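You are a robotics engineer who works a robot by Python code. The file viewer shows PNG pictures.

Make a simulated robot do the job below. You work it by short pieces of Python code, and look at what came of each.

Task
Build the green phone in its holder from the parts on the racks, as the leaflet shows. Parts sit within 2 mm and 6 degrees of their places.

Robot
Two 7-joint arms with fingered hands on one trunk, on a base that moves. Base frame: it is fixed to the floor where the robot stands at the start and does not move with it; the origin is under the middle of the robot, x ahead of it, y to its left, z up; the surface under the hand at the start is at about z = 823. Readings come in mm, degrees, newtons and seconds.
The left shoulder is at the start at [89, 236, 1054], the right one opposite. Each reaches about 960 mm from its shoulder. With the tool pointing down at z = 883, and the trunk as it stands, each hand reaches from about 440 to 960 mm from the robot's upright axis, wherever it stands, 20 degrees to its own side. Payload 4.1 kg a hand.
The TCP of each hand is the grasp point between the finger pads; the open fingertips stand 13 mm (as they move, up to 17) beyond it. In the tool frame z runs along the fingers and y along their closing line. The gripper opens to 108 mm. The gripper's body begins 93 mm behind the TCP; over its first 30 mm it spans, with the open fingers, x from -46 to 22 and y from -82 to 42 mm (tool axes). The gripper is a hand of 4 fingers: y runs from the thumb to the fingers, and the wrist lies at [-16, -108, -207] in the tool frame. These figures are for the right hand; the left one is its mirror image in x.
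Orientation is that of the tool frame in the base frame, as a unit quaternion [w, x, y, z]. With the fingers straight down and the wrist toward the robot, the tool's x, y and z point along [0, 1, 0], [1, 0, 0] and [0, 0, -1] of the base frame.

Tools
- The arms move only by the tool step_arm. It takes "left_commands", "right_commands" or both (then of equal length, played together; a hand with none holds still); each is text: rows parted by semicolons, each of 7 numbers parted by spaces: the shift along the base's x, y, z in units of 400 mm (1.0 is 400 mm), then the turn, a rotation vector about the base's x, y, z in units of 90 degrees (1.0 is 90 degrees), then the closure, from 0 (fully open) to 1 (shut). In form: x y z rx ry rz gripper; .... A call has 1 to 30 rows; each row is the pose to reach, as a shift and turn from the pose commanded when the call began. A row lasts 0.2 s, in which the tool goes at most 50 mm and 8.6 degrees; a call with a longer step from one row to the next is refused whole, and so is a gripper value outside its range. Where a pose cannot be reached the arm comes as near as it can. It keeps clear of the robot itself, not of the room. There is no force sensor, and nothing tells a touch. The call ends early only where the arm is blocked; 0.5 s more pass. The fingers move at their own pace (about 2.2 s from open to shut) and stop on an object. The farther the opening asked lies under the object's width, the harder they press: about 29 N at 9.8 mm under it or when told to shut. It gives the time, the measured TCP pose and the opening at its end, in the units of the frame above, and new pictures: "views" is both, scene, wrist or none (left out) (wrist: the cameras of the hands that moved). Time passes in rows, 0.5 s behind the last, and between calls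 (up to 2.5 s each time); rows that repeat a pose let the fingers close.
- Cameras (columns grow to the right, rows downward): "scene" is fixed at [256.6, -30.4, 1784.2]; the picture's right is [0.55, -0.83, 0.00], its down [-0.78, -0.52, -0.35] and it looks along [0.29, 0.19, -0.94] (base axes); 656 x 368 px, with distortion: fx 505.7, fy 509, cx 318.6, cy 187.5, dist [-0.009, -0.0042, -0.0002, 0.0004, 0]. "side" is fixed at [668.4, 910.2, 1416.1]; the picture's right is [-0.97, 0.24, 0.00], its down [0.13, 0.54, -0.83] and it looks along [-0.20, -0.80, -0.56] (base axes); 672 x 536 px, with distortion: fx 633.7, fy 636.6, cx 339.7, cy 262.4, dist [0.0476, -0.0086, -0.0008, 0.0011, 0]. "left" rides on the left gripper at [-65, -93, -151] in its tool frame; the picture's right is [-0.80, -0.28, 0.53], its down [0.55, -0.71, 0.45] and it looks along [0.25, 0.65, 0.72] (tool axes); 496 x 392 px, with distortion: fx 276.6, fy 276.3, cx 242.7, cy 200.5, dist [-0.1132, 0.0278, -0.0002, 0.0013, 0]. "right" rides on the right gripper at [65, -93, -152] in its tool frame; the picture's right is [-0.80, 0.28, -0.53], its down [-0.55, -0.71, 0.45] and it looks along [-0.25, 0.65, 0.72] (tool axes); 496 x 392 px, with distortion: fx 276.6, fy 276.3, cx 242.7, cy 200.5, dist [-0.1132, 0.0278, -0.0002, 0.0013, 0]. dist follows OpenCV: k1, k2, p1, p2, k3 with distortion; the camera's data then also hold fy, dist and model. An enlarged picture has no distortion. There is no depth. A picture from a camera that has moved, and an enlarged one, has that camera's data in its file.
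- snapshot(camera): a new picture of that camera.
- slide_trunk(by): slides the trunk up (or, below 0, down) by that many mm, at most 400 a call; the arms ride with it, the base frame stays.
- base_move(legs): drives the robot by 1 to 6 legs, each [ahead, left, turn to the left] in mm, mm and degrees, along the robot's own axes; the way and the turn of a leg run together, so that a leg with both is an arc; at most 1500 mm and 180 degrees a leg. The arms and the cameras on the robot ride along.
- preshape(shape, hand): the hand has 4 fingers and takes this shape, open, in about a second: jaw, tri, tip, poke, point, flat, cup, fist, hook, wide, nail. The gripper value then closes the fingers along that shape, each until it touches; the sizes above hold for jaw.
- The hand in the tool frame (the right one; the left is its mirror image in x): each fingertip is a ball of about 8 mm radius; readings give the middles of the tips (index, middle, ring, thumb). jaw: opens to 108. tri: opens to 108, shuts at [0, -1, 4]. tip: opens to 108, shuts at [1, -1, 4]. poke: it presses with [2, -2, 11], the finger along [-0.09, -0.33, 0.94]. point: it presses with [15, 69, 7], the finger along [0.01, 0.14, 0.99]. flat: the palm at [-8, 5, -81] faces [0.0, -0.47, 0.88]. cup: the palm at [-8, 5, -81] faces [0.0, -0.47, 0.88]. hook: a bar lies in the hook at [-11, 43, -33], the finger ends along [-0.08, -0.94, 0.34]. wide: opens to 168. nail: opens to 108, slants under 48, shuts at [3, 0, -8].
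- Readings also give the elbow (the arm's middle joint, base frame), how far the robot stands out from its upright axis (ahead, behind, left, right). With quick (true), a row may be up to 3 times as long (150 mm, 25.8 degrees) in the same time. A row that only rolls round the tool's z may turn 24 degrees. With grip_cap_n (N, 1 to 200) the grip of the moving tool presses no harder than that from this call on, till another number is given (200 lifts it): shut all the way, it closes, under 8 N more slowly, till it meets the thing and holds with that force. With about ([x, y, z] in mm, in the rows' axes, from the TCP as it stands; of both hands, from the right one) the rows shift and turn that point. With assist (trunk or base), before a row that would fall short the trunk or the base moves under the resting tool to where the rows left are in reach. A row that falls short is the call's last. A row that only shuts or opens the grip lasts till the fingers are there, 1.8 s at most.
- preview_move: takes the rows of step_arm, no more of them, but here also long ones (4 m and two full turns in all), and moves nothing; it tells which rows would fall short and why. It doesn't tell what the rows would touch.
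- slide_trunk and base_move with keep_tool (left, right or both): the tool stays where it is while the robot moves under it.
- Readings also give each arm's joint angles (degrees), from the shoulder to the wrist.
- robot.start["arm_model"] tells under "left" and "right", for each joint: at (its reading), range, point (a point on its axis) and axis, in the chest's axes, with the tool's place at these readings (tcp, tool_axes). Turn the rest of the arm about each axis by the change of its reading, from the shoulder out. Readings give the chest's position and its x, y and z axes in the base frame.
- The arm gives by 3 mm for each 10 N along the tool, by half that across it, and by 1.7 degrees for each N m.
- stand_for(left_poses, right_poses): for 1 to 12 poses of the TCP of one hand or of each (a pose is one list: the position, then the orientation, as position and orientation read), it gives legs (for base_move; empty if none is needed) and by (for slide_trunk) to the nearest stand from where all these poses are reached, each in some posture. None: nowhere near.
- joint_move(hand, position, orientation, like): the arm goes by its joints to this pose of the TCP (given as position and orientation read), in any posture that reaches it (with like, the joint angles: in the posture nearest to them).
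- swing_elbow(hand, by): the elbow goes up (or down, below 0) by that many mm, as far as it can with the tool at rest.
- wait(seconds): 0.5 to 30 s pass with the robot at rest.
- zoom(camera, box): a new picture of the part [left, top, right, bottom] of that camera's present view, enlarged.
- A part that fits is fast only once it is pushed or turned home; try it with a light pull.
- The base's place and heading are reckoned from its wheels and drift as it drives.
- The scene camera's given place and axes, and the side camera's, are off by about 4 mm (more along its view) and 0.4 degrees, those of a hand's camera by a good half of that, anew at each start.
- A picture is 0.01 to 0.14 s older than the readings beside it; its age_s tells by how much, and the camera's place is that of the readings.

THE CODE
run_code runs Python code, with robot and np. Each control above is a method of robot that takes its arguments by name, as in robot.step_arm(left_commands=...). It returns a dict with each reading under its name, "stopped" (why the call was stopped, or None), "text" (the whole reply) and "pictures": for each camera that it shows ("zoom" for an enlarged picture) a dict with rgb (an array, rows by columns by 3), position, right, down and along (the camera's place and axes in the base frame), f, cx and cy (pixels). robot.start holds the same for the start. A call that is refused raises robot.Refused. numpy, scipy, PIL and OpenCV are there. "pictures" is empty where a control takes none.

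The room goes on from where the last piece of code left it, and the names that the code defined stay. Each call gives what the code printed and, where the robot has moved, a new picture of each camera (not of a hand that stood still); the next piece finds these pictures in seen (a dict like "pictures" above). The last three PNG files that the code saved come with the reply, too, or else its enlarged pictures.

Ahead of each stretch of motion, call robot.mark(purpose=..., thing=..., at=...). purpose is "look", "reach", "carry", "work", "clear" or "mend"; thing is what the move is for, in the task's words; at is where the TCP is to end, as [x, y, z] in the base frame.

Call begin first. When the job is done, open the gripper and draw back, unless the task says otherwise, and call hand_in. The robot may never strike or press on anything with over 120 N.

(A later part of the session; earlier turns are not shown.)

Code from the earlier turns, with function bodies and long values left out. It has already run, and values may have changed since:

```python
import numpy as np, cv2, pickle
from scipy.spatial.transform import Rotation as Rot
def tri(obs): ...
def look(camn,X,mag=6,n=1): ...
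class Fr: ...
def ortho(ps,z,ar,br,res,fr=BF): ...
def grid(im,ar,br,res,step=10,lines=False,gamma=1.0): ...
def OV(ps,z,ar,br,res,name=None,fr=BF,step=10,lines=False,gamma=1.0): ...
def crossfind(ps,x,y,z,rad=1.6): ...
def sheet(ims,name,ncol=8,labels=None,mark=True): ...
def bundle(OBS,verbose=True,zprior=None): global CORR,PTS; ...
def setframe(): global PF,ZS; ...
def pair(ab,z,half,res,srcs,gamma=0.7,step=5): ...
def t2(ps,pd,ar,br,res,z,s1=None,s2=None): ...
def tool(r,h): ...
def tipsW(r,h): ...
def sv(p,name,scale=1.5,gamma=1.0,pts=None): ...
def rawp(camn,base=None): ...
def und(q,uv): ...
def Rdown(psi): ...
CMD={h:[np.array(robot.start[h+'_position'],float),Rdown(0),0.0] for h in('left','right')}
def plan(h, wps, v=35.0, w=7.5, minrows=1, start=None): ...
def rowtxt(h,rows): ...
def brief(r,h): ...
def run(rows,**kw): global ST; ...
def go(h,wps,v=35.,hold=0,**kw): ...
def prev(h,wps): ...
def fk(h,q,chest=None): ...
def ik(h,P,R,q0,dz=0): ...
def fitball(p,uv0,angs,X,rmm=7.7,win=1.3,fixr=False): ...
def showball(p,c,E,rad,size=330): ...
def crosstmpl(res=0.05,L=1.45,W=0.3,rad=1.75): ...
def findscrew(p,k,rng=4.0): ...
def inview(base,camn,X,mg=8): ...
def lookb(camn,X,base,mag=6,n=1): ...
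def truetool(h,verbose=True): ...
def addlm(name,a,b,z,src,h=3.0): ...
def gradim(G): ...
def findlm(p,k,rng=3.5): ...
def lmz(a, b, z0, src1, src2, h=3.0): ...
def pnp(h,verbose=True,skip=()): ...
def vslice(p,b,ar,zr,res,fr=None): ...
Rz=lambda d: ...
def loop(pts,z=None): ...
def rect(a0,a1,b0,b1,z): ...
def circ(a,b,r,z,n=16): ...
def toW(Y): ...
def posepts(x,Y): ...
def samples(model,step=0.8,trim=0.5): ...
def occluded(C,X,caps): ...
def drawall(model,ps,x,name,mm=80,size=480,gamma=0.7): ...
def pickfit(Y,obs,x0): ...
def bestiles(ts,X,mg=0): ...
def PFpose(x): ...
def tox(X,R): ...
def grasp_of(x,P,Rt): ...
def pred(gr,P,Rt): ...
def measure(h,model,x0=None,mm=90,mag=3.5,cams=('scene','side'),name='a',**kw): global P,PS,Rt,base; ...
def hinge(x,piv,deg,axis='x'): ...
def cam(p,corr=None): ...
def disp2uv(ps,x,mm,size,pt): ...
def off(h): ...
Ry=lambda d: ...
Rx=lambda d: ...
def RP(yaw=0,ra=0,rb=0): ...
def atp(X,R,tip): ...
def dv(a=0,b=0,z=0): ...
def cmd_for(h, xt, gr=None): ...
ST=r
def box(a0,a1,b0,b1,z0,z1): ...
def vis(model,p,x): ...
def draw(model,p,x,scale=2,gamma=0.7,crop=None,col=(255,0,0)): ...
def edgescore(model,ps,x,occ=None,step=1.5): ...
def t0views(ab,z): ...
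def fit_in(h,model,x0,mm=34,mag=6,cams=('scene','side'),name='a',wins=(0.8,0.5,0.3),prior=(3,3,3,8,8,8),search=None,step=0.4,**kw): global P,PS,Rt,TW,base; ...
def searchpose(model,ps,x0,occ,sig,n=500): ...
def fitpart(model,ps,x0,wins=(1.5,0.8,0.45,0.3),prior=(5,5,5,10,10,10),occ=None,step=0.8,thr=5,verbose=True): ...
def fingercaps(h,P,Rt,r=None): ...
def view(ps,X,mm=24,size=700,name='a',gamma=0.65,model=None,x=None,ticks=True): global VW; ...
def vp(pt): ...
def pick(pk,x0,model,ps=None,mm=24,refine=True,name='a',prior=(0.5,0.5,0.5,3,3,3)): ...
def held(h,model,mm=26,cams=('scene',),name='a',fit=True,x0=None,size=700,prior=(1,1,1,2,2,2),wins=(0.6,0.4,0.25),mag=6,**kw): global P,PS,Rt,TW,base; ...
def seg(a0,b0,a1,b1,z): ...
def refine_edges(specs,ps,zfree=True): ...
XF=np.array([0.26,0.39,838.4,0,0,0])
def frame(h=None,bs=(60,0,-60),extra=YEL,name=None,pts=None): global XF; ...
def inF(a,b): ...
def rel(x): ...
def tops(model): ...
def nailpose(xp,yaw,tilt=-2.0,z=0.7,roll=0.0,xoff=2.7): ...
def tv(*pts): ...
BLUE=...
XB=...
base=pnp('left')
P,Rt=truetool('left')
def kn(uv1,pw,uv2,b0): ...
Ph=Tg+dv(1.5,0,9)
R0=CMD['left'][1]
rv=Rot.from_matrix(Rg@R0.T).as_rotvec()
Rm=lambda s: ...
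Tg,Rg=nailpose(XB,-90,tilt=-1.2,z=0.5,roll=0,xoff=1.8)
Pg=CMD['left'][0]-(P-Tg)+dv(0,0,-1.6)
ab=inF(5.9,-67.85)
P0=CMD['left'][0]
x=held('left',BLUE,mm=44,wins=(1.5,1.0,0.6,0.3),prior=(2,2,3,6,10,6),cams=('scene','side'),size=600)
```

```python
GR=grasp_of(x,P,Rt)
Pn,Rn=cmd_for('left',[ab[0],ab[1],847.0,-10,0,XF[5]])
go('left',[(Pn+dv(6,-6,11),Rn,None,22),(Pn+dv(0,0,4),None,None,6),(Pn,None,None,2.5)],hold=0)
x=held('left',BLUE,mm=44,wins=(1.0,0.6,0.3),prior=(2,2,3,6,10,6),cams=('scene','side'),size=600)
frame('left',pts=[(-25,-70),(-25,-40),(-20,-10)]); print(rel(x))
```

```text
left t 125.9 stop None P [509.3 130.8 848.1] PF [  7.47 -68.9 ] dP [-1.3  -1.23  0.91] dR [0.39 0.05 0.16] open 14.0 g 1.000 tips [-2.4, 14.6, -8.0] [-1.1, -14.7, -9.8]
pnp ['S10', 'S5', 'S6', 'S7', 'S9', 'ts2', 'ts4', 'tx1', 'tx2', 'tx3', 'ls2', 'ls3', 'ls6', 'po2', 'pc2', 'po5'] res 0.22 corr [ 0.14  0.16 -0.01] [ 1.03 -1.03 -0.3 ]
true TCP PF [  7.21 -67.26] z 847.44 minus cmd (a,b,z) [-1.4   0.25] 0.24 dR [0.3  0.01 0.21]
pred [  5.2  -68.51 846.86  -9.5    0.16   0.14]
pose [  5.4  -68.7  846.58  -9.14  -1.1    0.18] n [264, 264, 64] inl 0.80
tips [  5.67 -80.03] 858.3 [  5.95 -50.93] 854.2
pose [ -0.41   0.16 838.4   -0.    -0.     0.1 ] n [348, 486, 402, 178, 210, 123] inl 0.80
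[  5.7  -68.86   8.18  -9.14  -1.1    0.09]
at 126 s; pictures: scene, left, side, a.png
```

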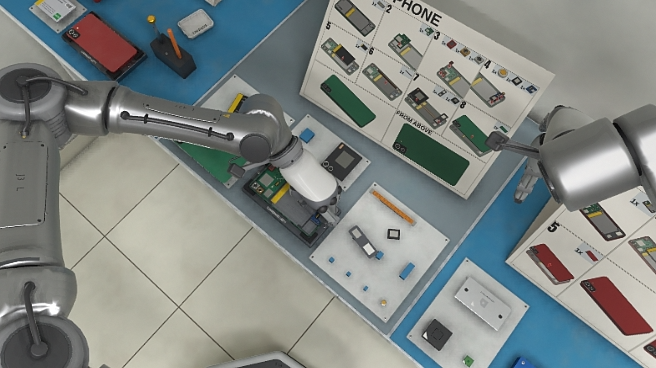

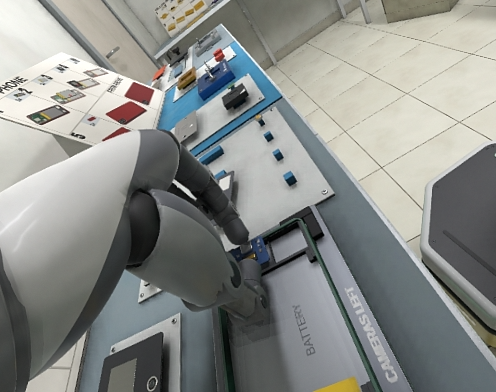

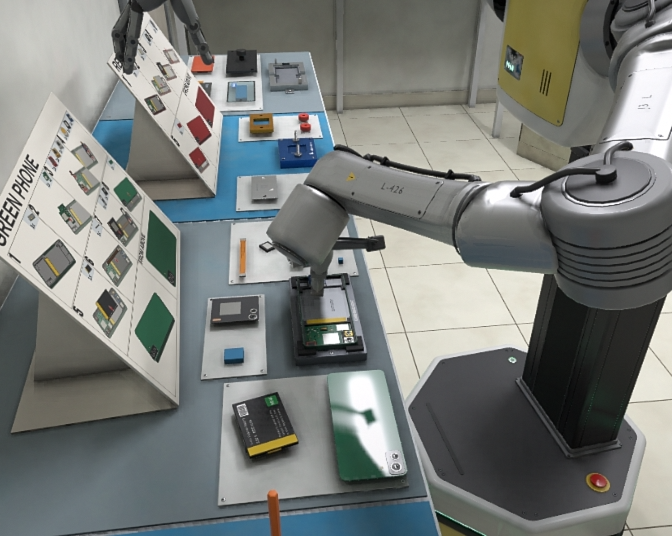

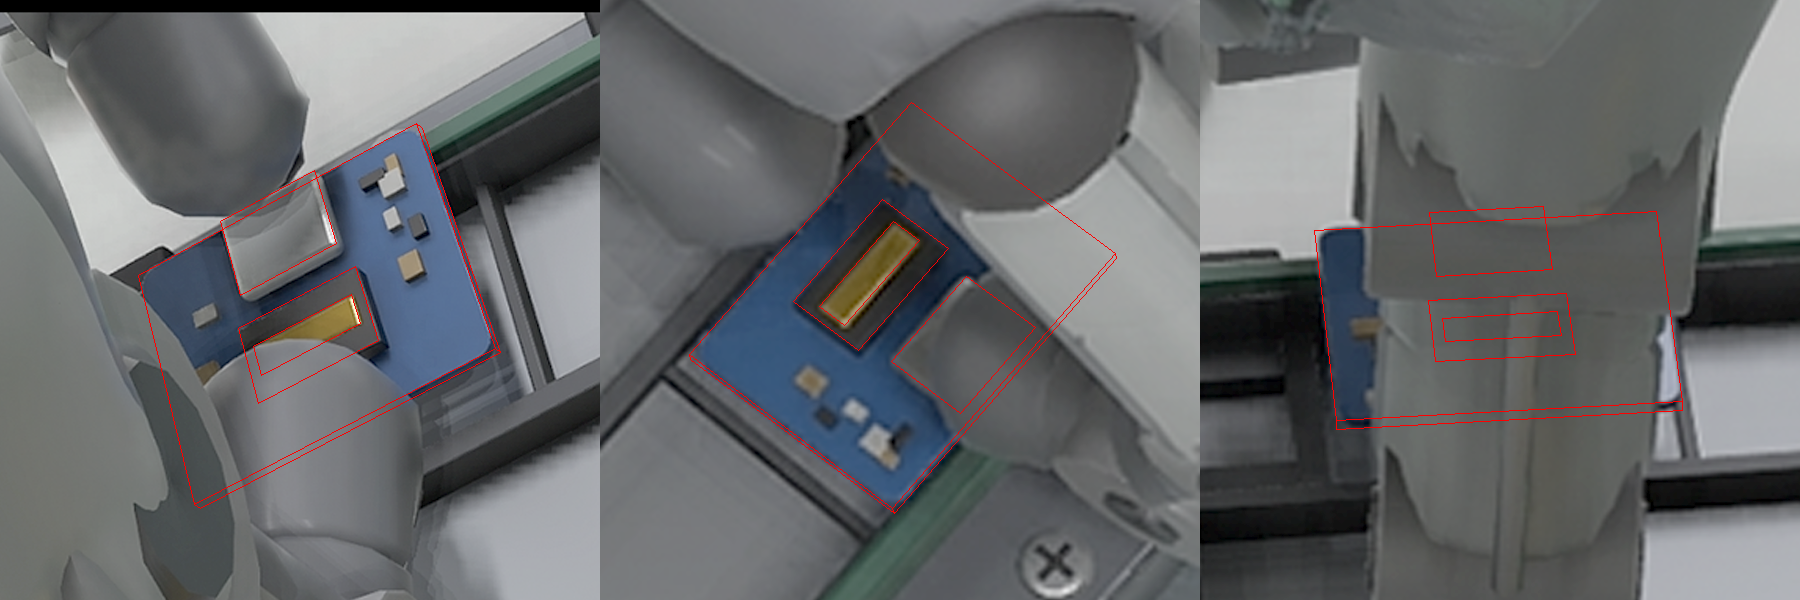

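```python
GR=grasp_of(x,P,Rt)
Pc=CMD['left'][0]
go('left',[(Pc+dv(0.1,0.7,-1.2),None,None,2),(Pc+dv(0.1,0.7,-2.7),None,None,1.5)],hold=0)
x=held('left',BLUE,mm=44,wins=(0.6,0.4,0.3),prior=(1,1,1,3,3,3),cams=('scene','side'),size=600)
frame('left',pts=[(-25,-70),(-25,-40),(-20,-10)]); print(rel(x))
# pocket walls as seen now
pw=[look('scene',PF.w(-7,-67,840.6),n=4)]
OV(pw,840.6,(-15,25),(-85,-50),0.05,'b',fr=PF,step=5,gamma=0.6)
```

```text
left t 126.7 stop None P [510.9 132.  845.6] PF [  8.91 -67.5 ] dP [ 0.11 -0.71  1.11] dR [0.39 0.05 0.16] open 14.0 g 1.000 tips [-2.4, 14.6, -8.0] [-1.1, -14.7, -9.8]
pnp ['S10', 'S5', 'S6', 'S7', 'S9', 'ts2', 'ts4', 'tx1', 'tx2', 'tx3', 'ls2', 'ls3', 'ls6', 'po5'] res 0.09 corr [ 0.09  0.08 -0.05] [ 1.63 -0.82 -0.94]
true TCP PF [  7.69 -67.21] z 845.03 minus cmd (a,b,z) [-1.02 -0.4 ] 0.54 dR [ 0.27 -0.02  0.19]
pred [  5.88 -68.64 844.18  -9.17  -1.12   0.17]
pose [  5.85 -68.6  844.2   -9.44  -0.88   0.23] n [243, 254, 62] inl 0.71
tips [  6.14 -79.97] 855.9 [  6.43 -50.88] 851.7
pose [ -0.41   0.15 838.4   -0.    -0.     0.1 ] n [348, 488, 399, 184, 215, 123] inl 0.83
[  6.14 -68.76   5.8   -9.44  -0.88   0.13]
at 127 s; pictures: scene, side, a.png, b.png
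```

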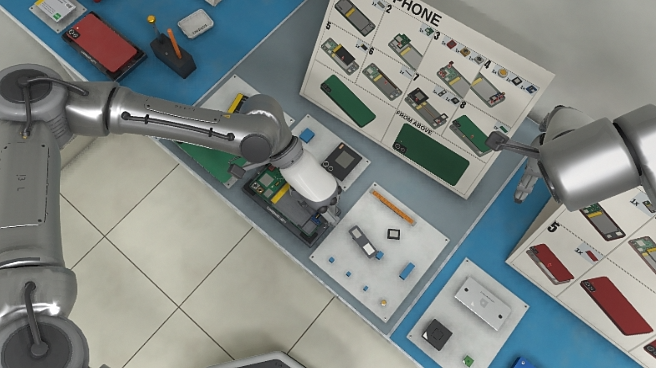

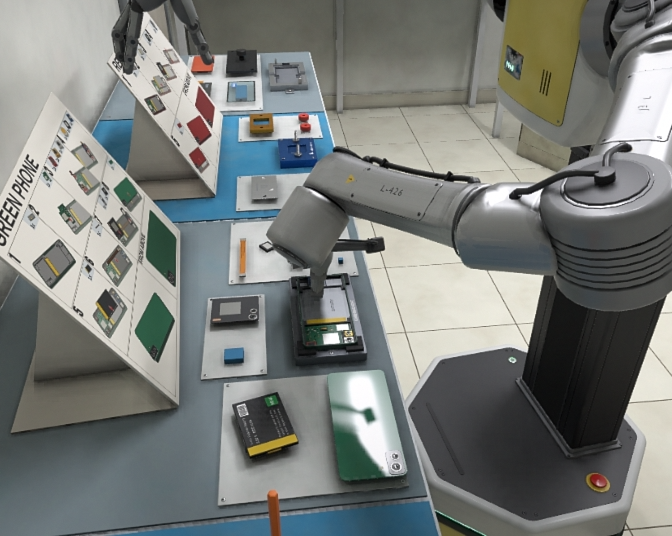

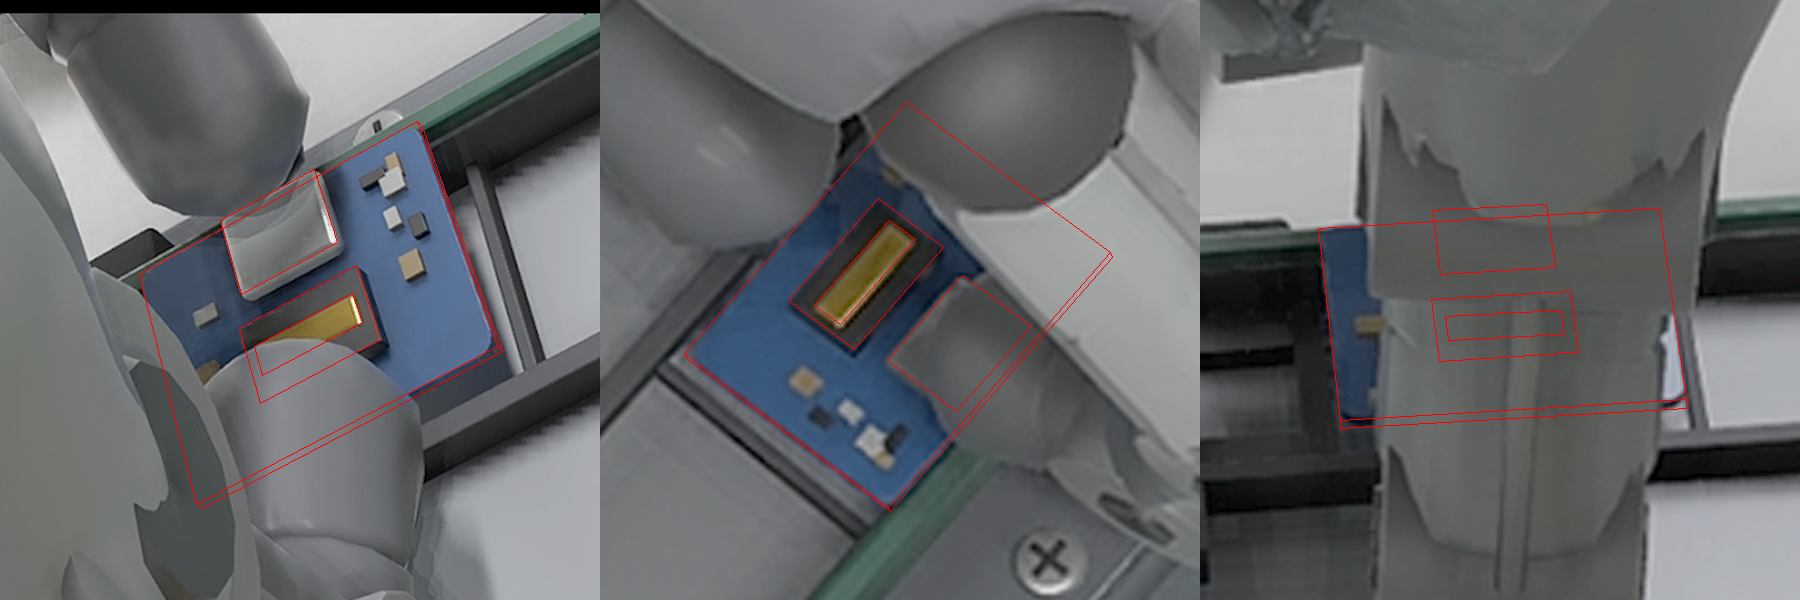

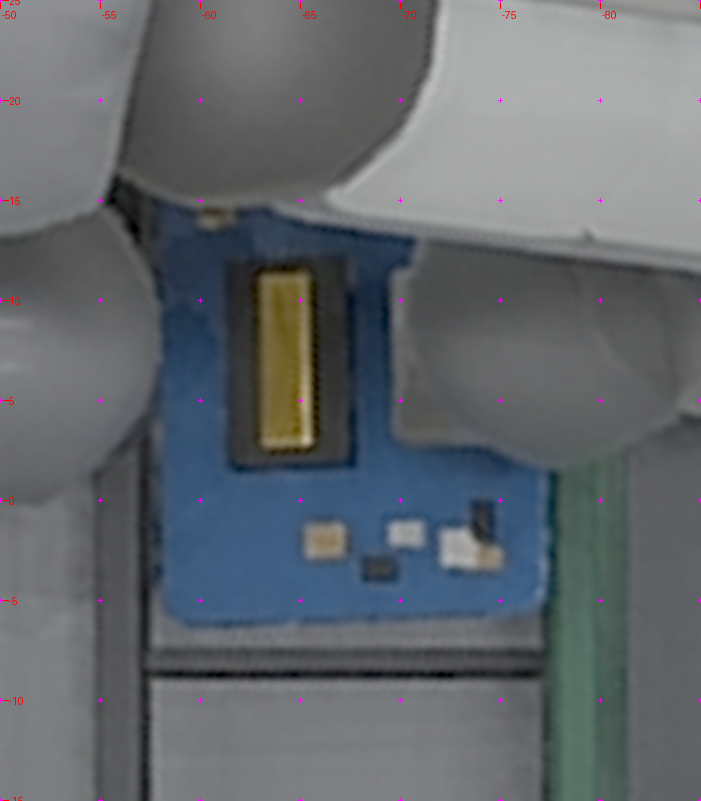

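```python
GR=grasp_of(x,P,Rt)
Pc=CMD['left'][0]
go('left',[(Pc+dv(-0.35,0.8,-0.6),None,None,2)],hold=0)
x=held('left',BLUE,mm=44,wins=(0.6,0.4,0.3),prior=(1,1,1,3,3,3),cams=('scene','side'),size=600)
frame('left',pts=[(-25,-70),(-25,-40),(-20,-10)]); print(rel(x))
```

```text
left t 127.2 stop None P [511.2 132.4 844. ] PF [  9.16 -67.07] dP [ 0.65 -1.15  0.11] dR [0.39 0.05 0.16] open 14.0 g 1.000 tips [-2.4, 14.6, -8.0] [-1.1, -14.7, -9.8]
pnp ['S10', 'S5', 'S6', 'S7', 'S9', 'ts2', 'ts4', 'tx1', 'tx2', 'tx3', 'ls2', 'ls3', 'ls6', 'po5'] res 0.09 corr [0.17 0.08 0.06] [-0.   -2.2   0.88]
true TCP PF [  7.46 -67.32] z 844.66 minus cmd (a,b,z) [-0.9  -1.32] 0.77 dR [ 0.29 -0.03  0.17]
pred [  5.62 -68.72 843.83  -9.42  -0.89   0.21]
pose [  5.6  -68.55 843.98  -9.39  -0.83   0.21] n [266, 263, 64] inl 0.71
tips [  5.9  -80.09] 855.5 [  6.2 -51. ] 851.4
pose [ -0.41   0.14 838.4   -0.    -0.     0.1 ] n [348, 488, 400, 188, 213, 123] inl 0.84
[  5.89 -68.7    5.58  -9.39  -0.83   0.12]
at 127 s; pictures: scene, side, a.png
```

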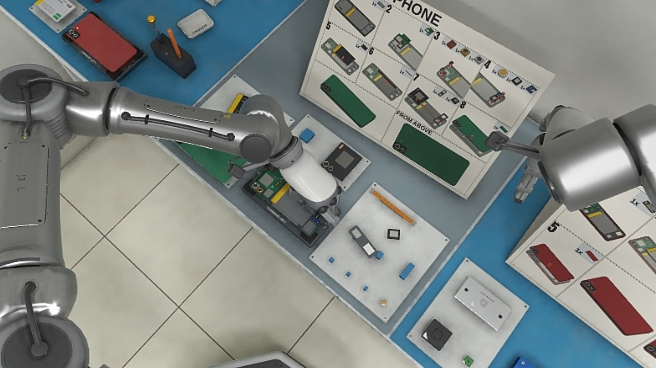

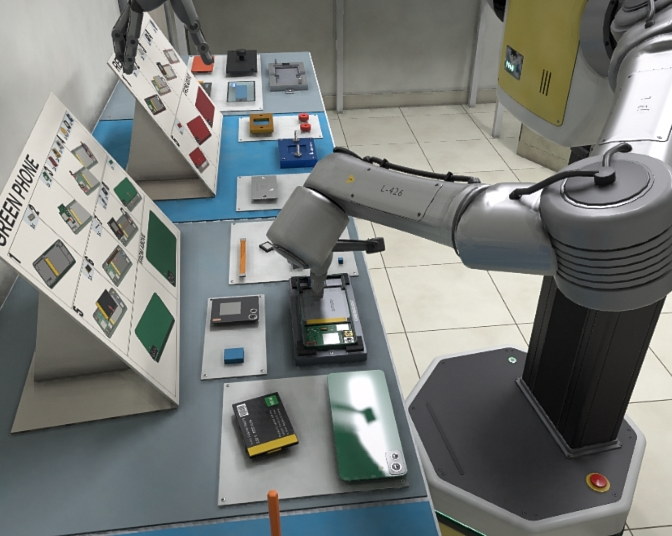

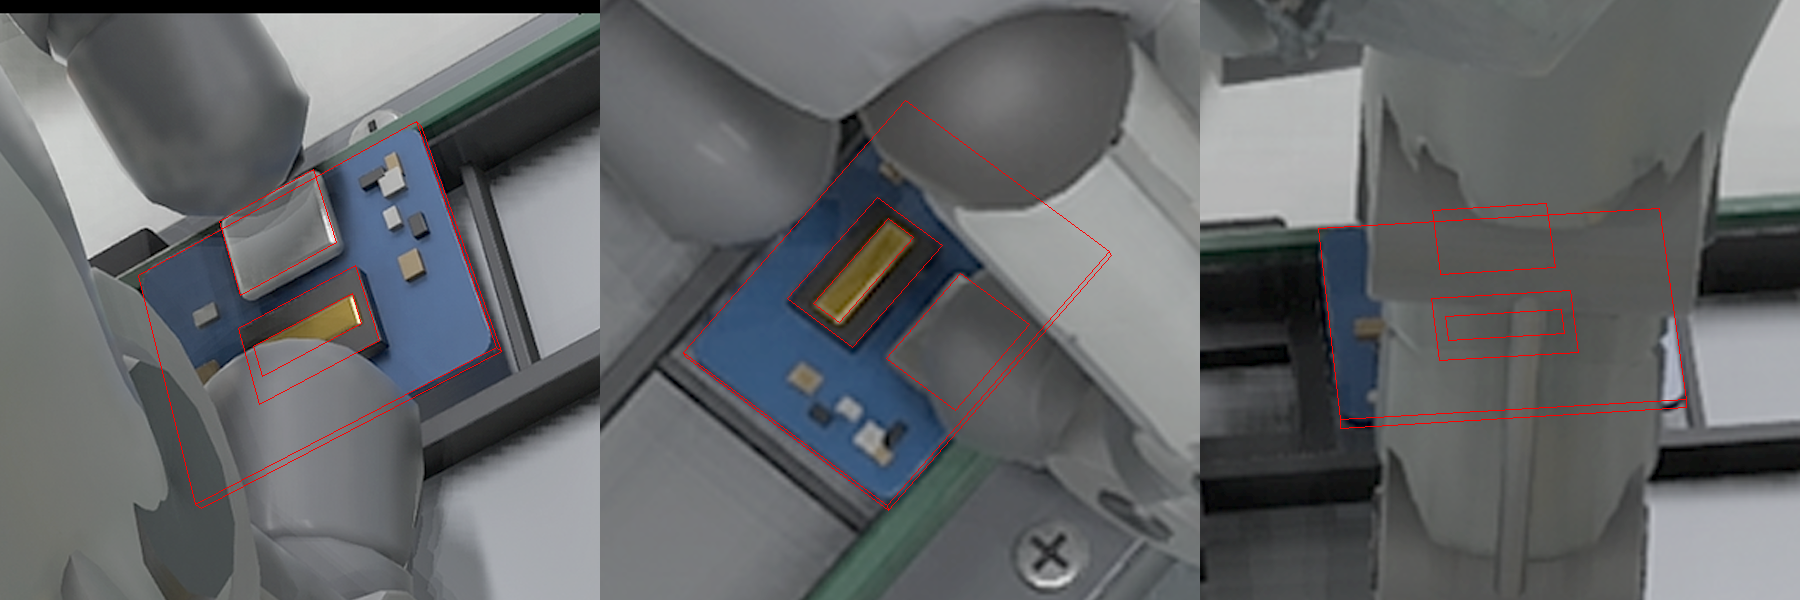

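```python
GR=grasp_of(x,P,Rt)
Pc=CMD['left'][0]
go('left',[(Pc+dv(0,0.35,0.5),None,None,2)],hold=0)
x=held('left',BLUE,mm=44,wins=(0.6,0.4,0.3),prior=(1,1,1,3,3,3),cams=('scene','side'),size=600)
frame('left',pts=[(-25,-70),(-25,-40),(-20,-10)]); print(rel(x)); print(ST['left_joints'] if 'left_joints' in ST else ST['text'])
```

```text
left t 127.9 stop None P [510.4 132.  846.1] PF [  8.41 -67.57] dP [-0.19 -1.9   1.71] dR [0.39 0.05 0.16] open 14.0 g 1.000 tips [-2.4, 14.6, -8.0] [-1.1, -14.7, -9.8]
pnp ['S10', 'S5', 'S6', 'S7', 'S9', 'ts2', 'ts4', 'tx1', 'tx2', 'tx3', 'ls2', 'ls3', 'ls6', 'po5'] res 0.08 corr [ 0.13  0.12 -0.02] [ 0.18 -2.   -0.02]
true TCP PF [  6.57 -66.26] z 845.22 minus cmd (a,b,z) [-1.79 -0.6 ] 0.82 dR [ 0.32 -0.04  0.22]
pred [  4.71 -67.48 844.53  -9.36  -0.83   0.26]
pose [  4.81 -67.72 844.4   -9.52  -1.67   0.45] n [268, 256, 110] inl 0.83
tips [  5.02 -79.03] 856.1 [  5.3  -49.93] 851.9
pose [ -0.41   0.16 838.39  -0.    -0.     0.09] n [345, 485, 398, 183, 214, 123] inl 0.84
[  5.11 -67.89   6.    -9.52  -1.67   0.35]
clock: 127.9
left_position: [510.4, 132.0, 846.1]
left_orientation: [0.098, 0.994, -0.047, -0.028]
left_opening: 14.0
left_shape: nail
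left_fingertips: [[-2.4, 14.6, -8.0], [10.1, -2.7, -61.0], [27.2, -6.5, -68.9], [-1.1, -14.7, -9.8]]
left_joint angles: [56.4, 63.0, -70.7, 115.2, 112.5, -42.2, -50.8]
left_elbow: [331.5, 520.6, 1141.7]
right_position: [683.0, -130.8, 1111.4]
right_orientation: [0.0, 0.707, 0.707, -0.001]
right_opening: 107.8
right_shape: jaw
right_fingertips: [[9.3, 61.4, 4.5], [-10.2, 61.7, 4.8], [-27.4, 61.7, 0.0], [-6.6, -60.9, 2.0]]
right_joint angles: [85.8, 54.7, -60.2, 92.5, -112.9, 82.1, -124.3]
right_elbow: [408.9, -439.2, 1275.0]
left joints allow a turn about the tool's z of: [160.0, -20.0]
trunk travel left (down, up): [-710.0, 230.0]
robot x, y, heading: [-1.8, 1.2, 0.1]
stands out: [765.0, 289.0, 594.0, 512.0]
chest position: [6.5, -0.0, 1200.9]
chest axes: [[1.0, 0.0, -0.0044], [0.0, 1.0, -0.0004], [0.0044, 0.0004, 1.0]]
at 128 s; pictures: scene, side, a.png
```

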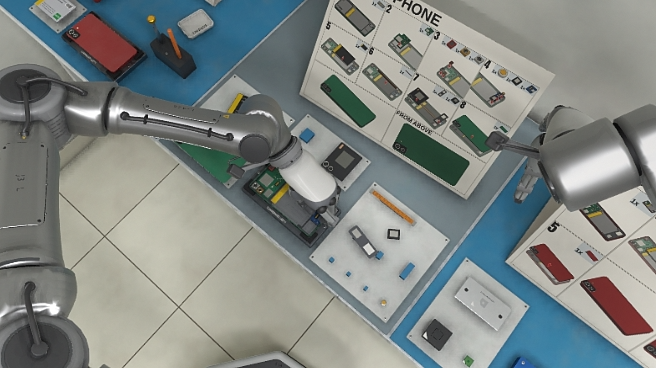

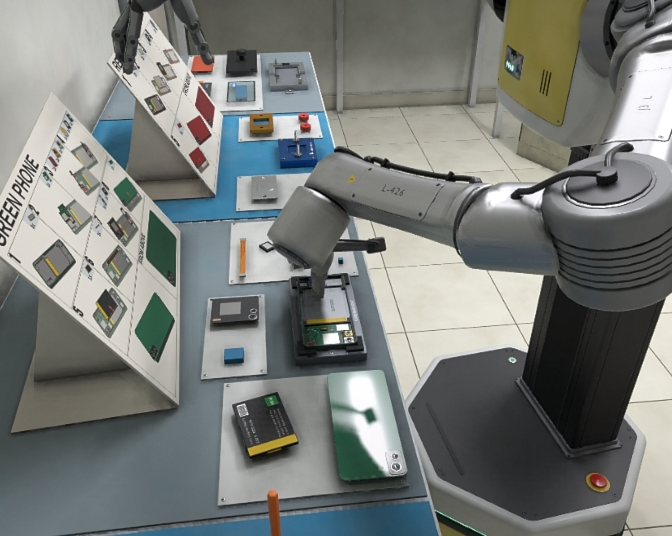

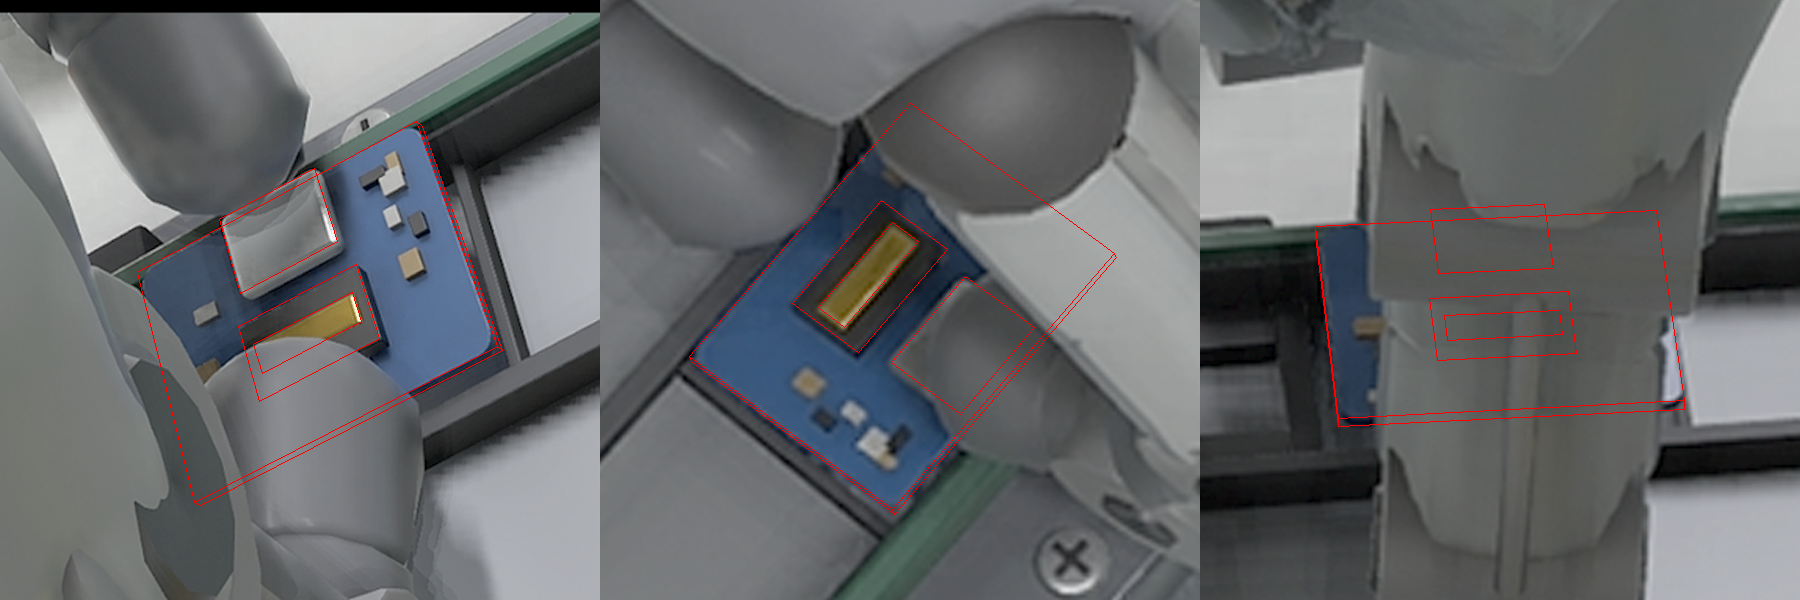

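```python
GR=grasp_of(x,P,Rt)
Pc=CMD['left'][0]
go('left',[(Pc+dv(0.55,0.0,-0.6),None,None,2)],hold=0)
x=held('left',BLUE,mm=44,wins=(0.6,0.4,0.3),prior=(1,1,1,3,3,3),cams=('scene','side'),size=600)
frame('left',pts=[(-25,-70),(-25,-40),(-20,-10)]); print(rel(x))
```

```text
left t 128.6 stop None P [511.  132.3 845.4] PF [  8.97 -67.19] dP [-0.14 -1.53  1.61] dR [0.39 0.05 0.16] open 13.9 g 1.000 tips [-2.4, 14.6, -8.0] [-1.1, -14.7, -9.8]
pnp ['S10', 'S5', 'S6', 'S7', 'S9', 'ts2', 'ts4', 'tx1', 'tx2', 'tx3', 'ls2', 'ls3', 'ls6', 'po5'] res 0.10 corr [ 0.16  0.07 -0.01] [ 0.85 -2.61  0.19]
true TCP PF [  7.23 -66.49] z 844.74 minus cmd (a,b,z) [-1.68 -0.83] 0.94 dR [ 0.29 -0.01  0.19]
pred [  5.47 -67.96 843.92  -9.54  -1.65   0.42]
pose [  5.46 -67.98 843.77  -9.62  -1.2    0.29] n [260, 255, 58] inl 0.77
tips [  5.68 -79.26] 855.6 [  5.97 -50.16] 851.5
pose [ -0.41   0.16 838.39  -0.    -0.     0.09] n [346, 484, 399, 186, 214, 123] inl 0.83
[  5.76 -68.14   5.37  -9.62  -1.2    0.2 ]
at 129 s; pictures: scene, side, a.png
```

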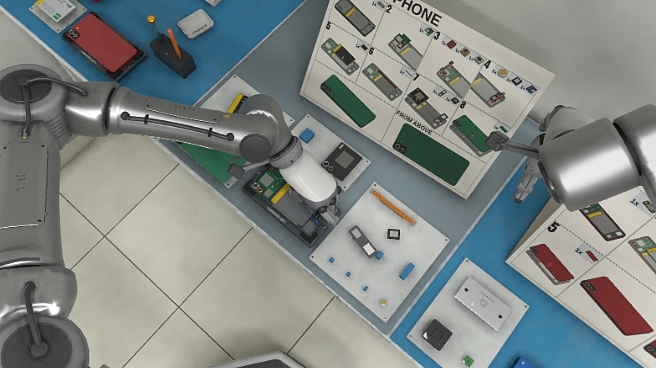

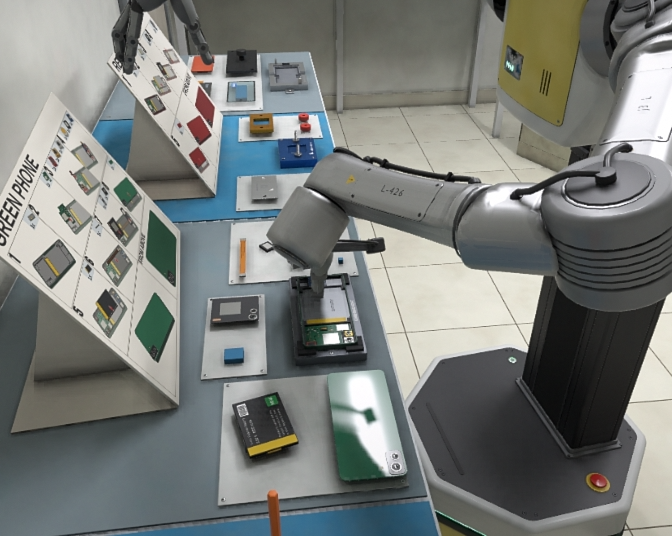

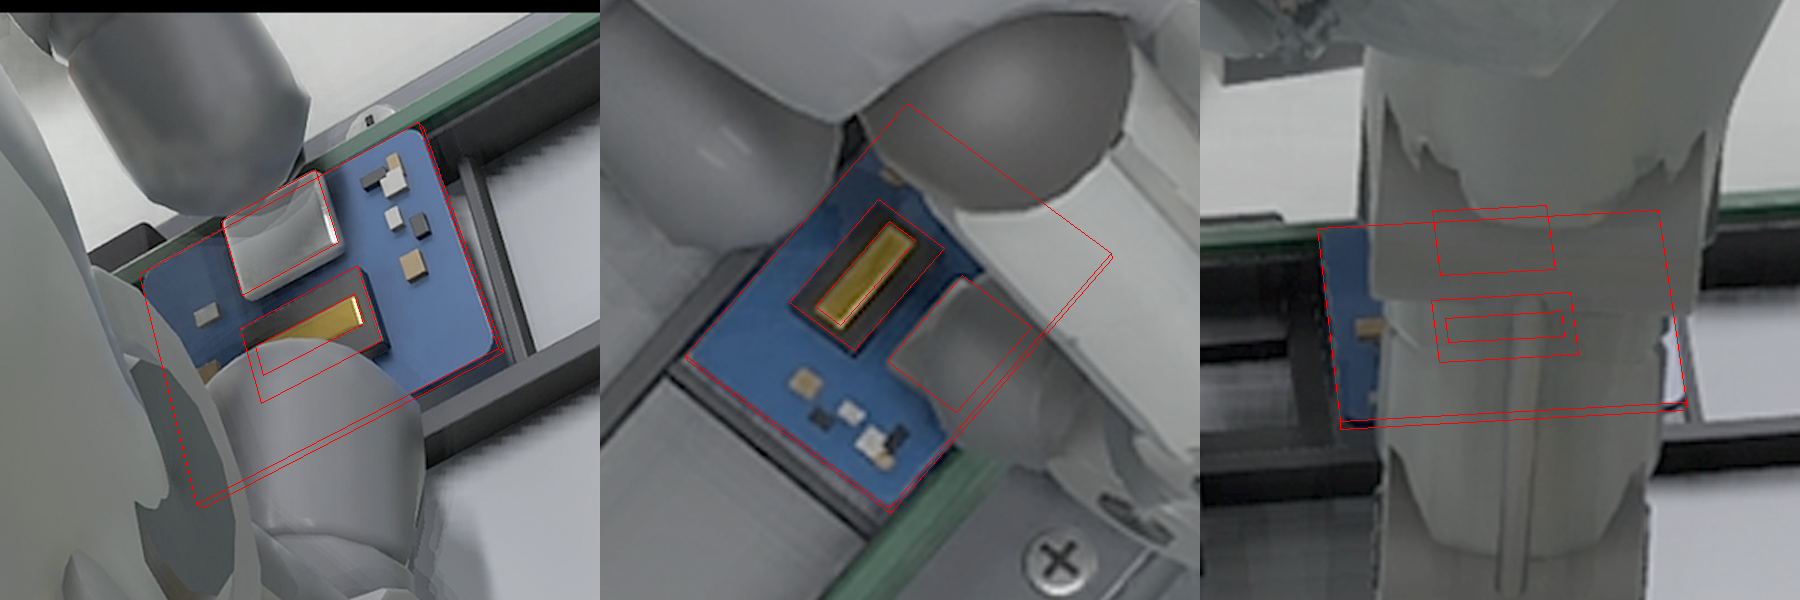

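```python
Pc=CMD['left'][0]
robot.mark(purpose='clear',thing='blue board',at=[float(v) for v in Pc+dv(0,0,7)])
go('left',[(Pc,None,0.82),(None,None,None),(Pc+dv(0,0,7),None,None,3.5)],hold=0)
ab=inF(5.85,-67.85)
x=held('left',BLUE,cams=('scene','side'),x0=[ab[0],ab[1],838.4,0,0,0],mm=44,size=600,wins=(1.2,0.8,0.5,0.3),prior=(2,2,2,6,6,3))
frame('left',pts=[(-25,-70),(-25,-40),(-20,-10)]);print(rel(x))
```

```text
left t 130.3 stop None P [510.5 132.7 852.4] PF [  8.42 -66.86] dP [-0.64 -1.13  1.61] dR [0.39 0.05 0.16] open 19.3 g 0.820 tips [-2.3, 16.9, -7.1] [-0.3, -17.9, -9.4]
pnp ['S10', 'S5', 'S6', 'S7', 'S9', 'ts2', 'ts4', 'tx1', 'tx2', 'tx3', 'ls2', 'ls3', 'ls6', 'po2', 'po4', 'po5'] res 0.09 corr [ 0.11  0.08 -0.03] [ 1.32 -1.67  0.81]
true TCP PF [  7.65 -65.77] z 850.54 minus cmd (a,b,z) [-1.26 -0.11] -0.26 dR [ 0.29 -0.01  0.22]
pred [  5.55 -67.69 838.4    0.     0.     0.  ]
pose [  5.88 -67.42 838.43   0.71   0.43  -0.4 ] n [315, 311, 56] inl 0.76
tips [  6.26 -80.96] 861.0 [  7.05 -46.36] 856.2
pose [ -0.41   0.15 838.39   0.    -0.     0.11] n [348, 501, 409, 223, 238, 127] inl 0.79
[  6.16 -67.58   0.03   0.71   0.43  -0.51]
at 130 s; pictures: scene, left, side, a.png
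```

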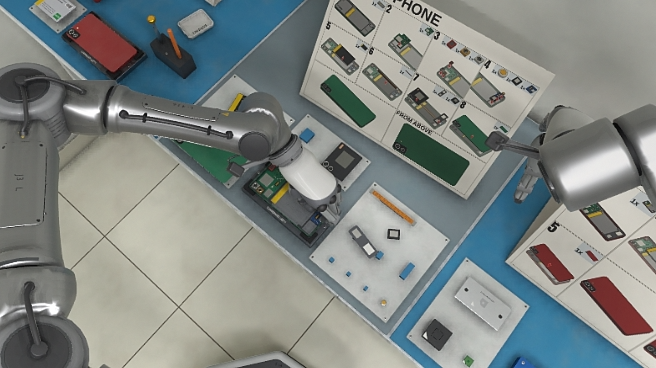

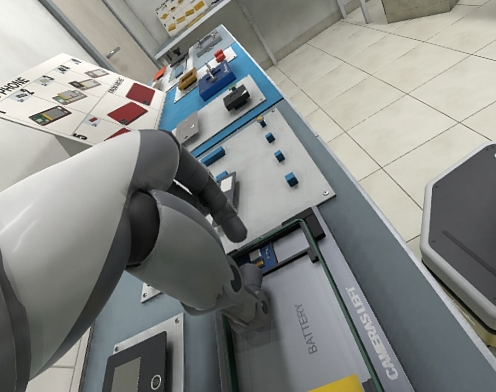

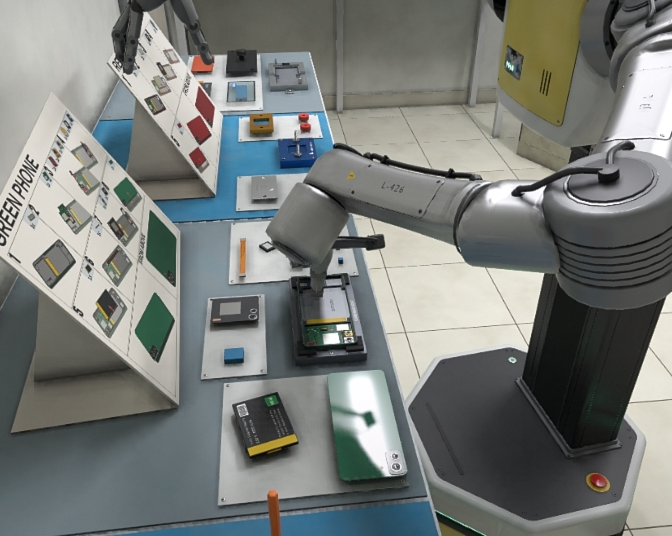

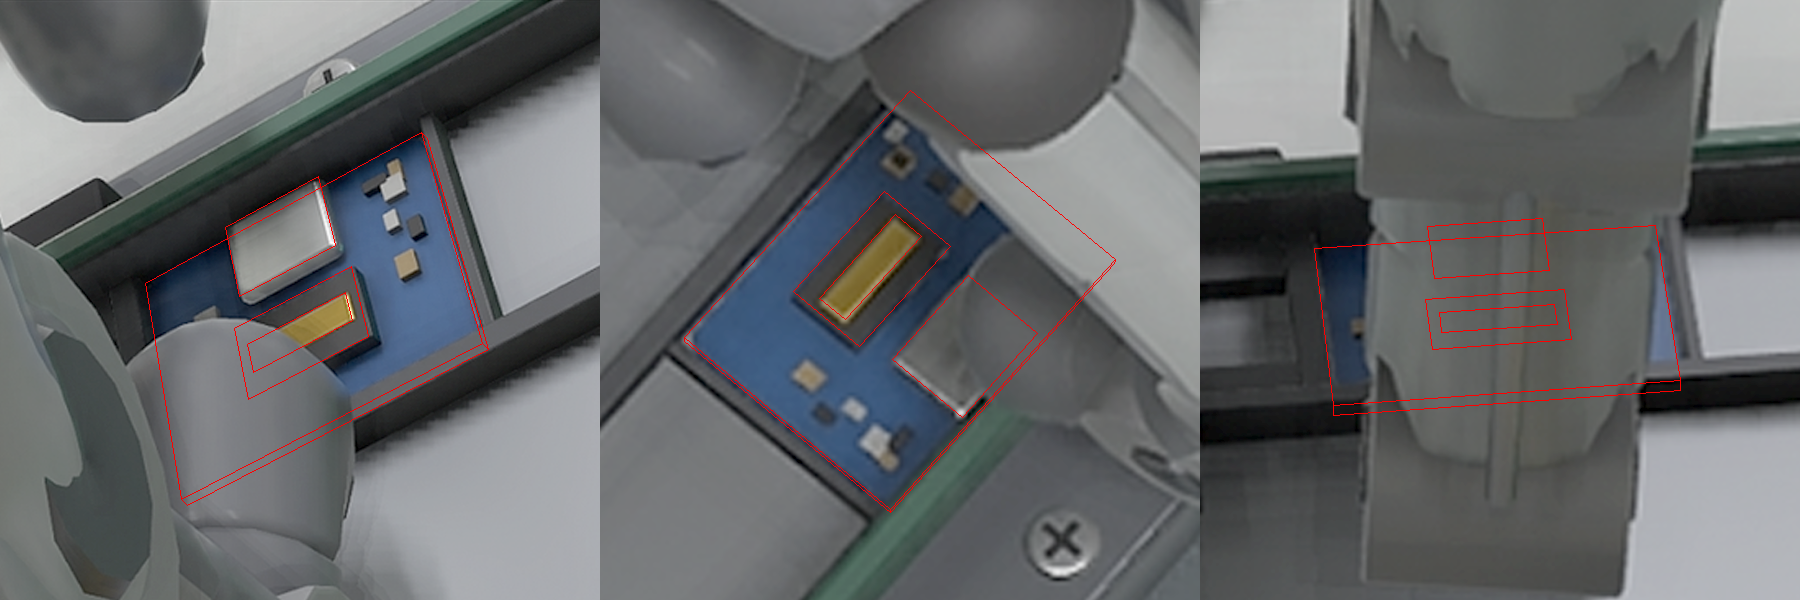

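```python
X=PF.w(78.9,-200.1,828)
PSP=[look('scene',X,n=4),look('side',X,n=4),t0views((78.9,-200.1),828)[1]]
view(PSP,X,mm=40,size=650,name='a',gamma=0.55)
Xm=PF.w(-40,-266,836)
PM=[look('scene',Xm,n=4),look('side',Xm,n=4),lookb('left',Xm,base,n=3)]
view(PM,Xm,mm=24,size=650,name='b',gamma=0.7)
OV([PSP[0]],829.65,(59,99),(-220,-180),0.05,'c',fr=PF,step=5,gamma=0.55)
```

```text
at 130 s; pictures: a.png, b.png, c.png
```

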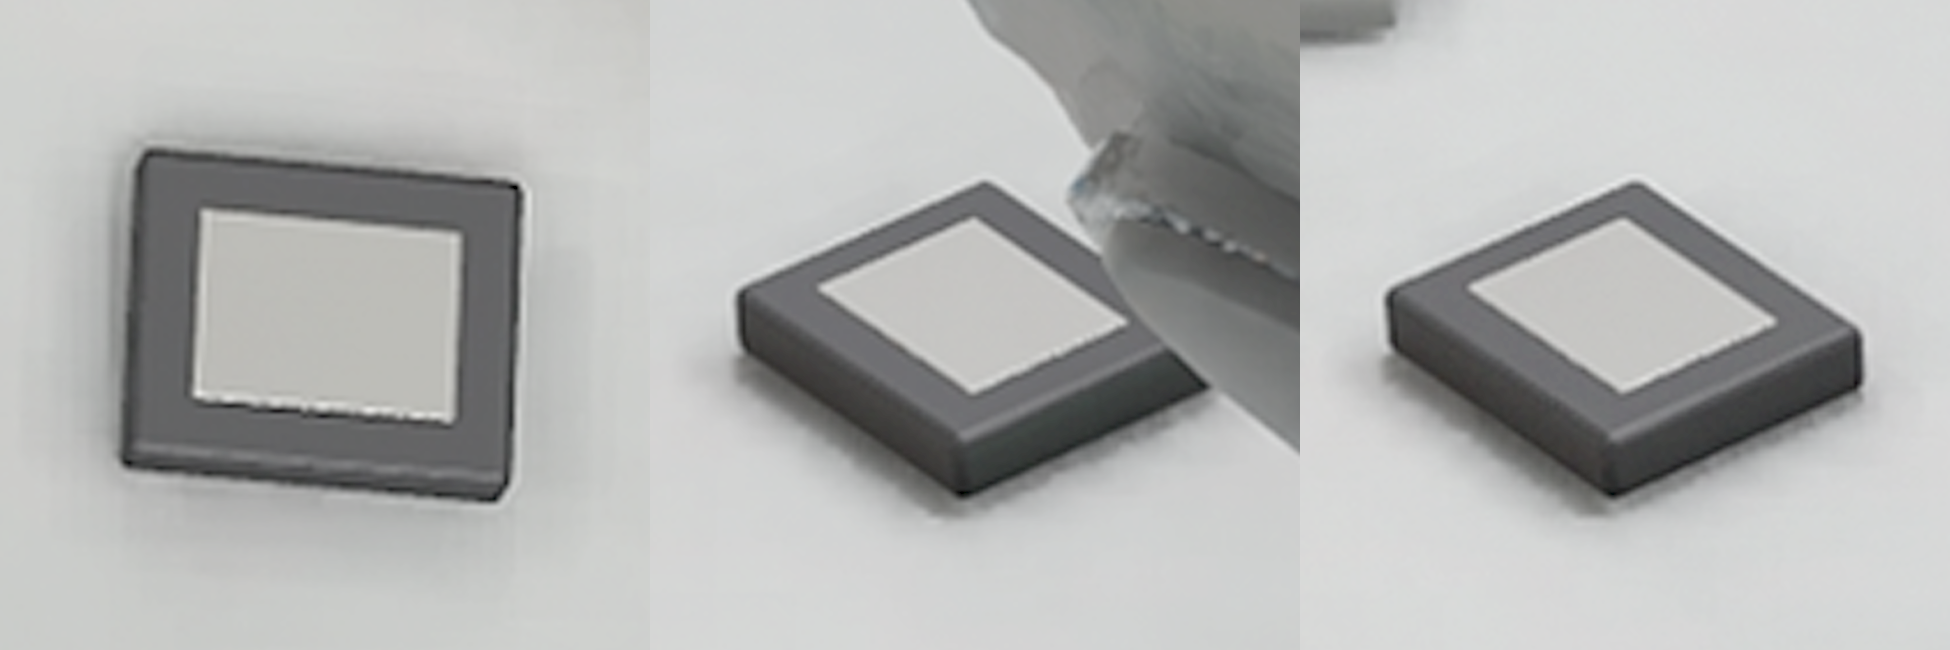

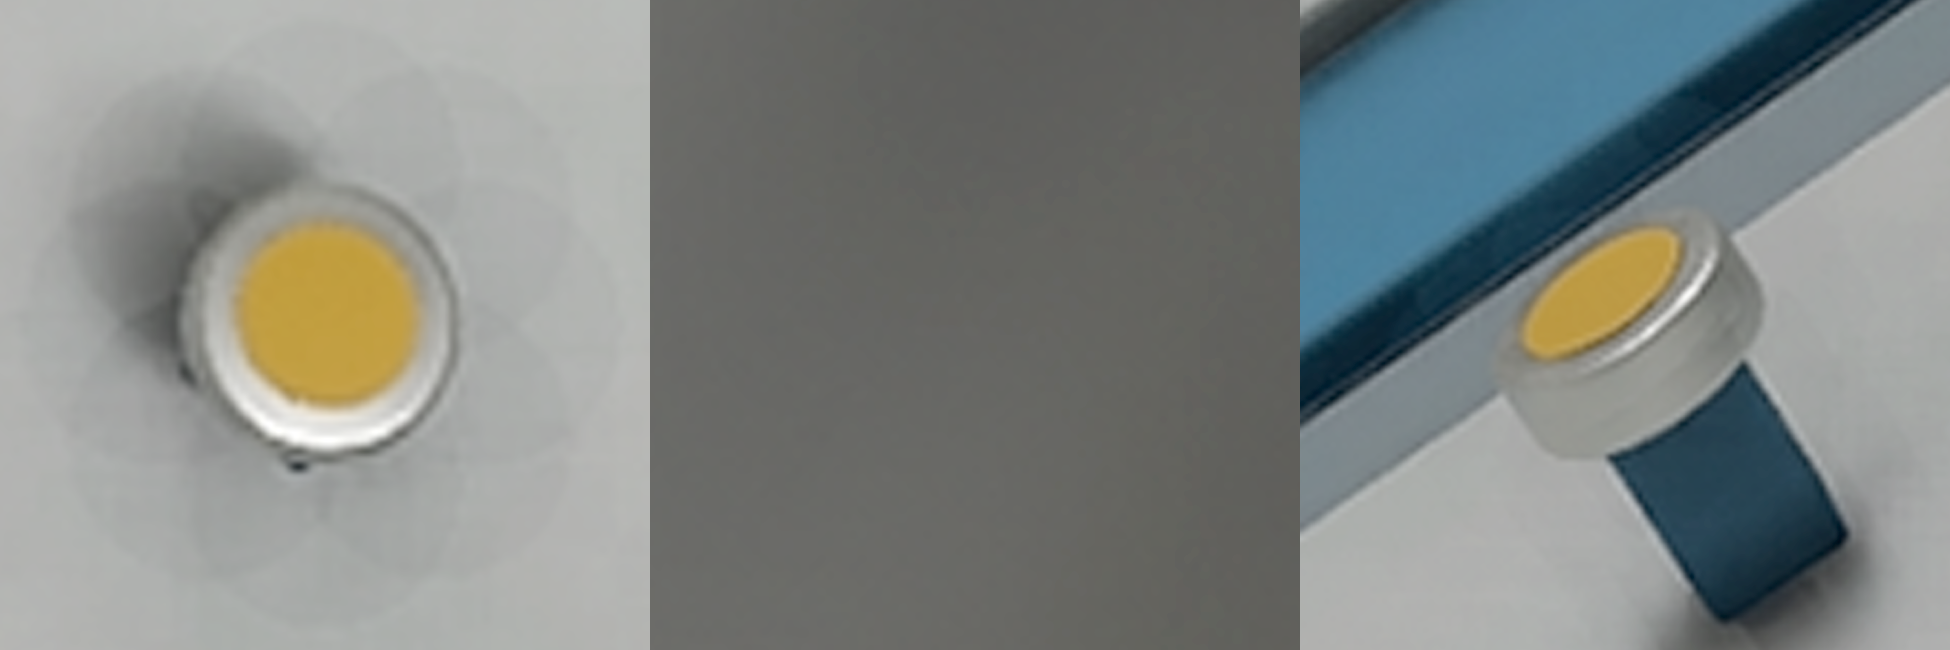

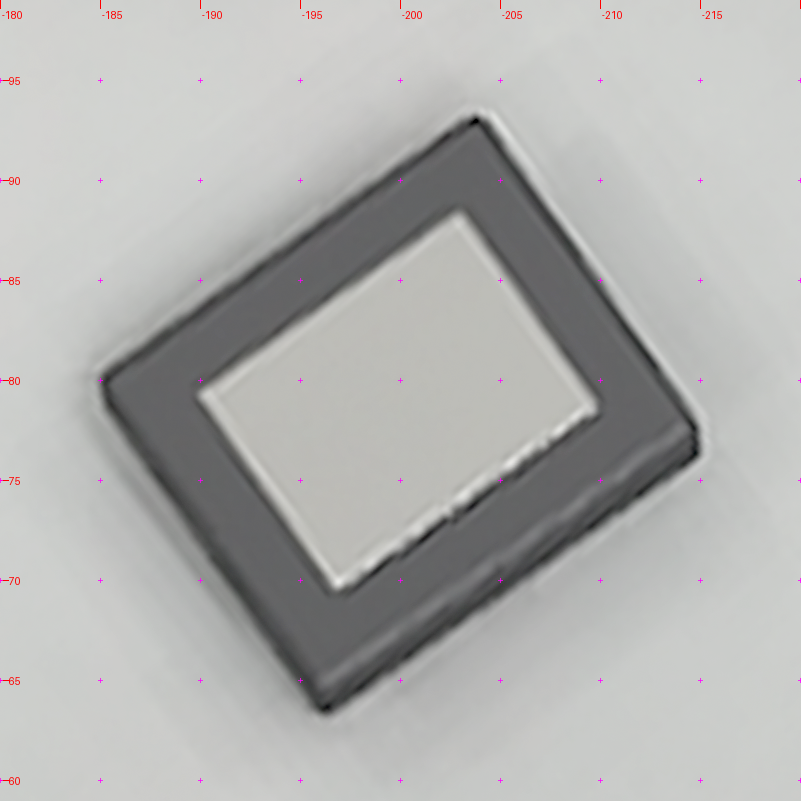

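```python
SPK=box(-11.7,11.7,-9.8,9.8,0,4.8)+[(A,B,None) for A,B in rect(-8.0,8.0,-6.0,6.0,4.85)]
XS=fitpart(SPK,PSP,[78.9,-200.1,824.8,0,0,-55.1],wins=(0.6,0.4,0.25),prior=(1,1,0.1,0.1,0.1,2),step=0.4)
view(PSP,X,mm=40,size=600,name='a',gamma=0.55,model=SPK,x=XS)
PM[1]=t0views((-40,-266),836)[1]
YM=[(A,B,None) for A,B in circ(0,0,3.4,3.6,24)]
XM=fitpart(YM,PM,[-40,-266,833.6,0,0,0],wins=(1.0,0.6,0.4,0.25),prior=(2,2,2,0.1,0.1,0.1),step=0.3)
MOT=YM+[(A,B,None) for A,B in circ(0,0,5.0,3.3,24)]
for i in range(24):
    t0,t1=2*np.pi*i/24,2*np.pi*(i+1)/24; tm=(t0+t1)/2
    MOT.append((np.array([5*np.cos(t0),5*np.sin(t0),0.]),np.array([5*np.cos(t1),5*np.sin(t1),0.]),[np.array([np.cos(tm),np.sin(tm),0])]))
view(PM,Xm,mm=20,size=600,name='b',gamma=0.7,model=MOT,x=XM)
Tg,Rg=nailpose(XS,XS[5],tilt=-1.5,z=0.7,roll=14,xoff=2.2)
prev('left',[(Tg+dv(0,0,30),Rg,0.75),(Tg,None,None)])
```

```text
pose [  78.91 -199.87  824.87    0.1     0.01  -55.04] n [415, 411, 403] inl 0.86
pose [ -40.01 -265.85  834.01   -0.     -0.      0.  ] n [24, 11, 21] inl 0.88
every row is in reach
left fingertips at the last pose, as now bent (base frame): [[572.0, -22.0, 834.0], [581.0, 7.0, 873.0], [597.0, 19.0, 878.0], [557.0, 10.0, 835.0]]
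at 130 s; pictures: scene, side, a.png, b.png
```

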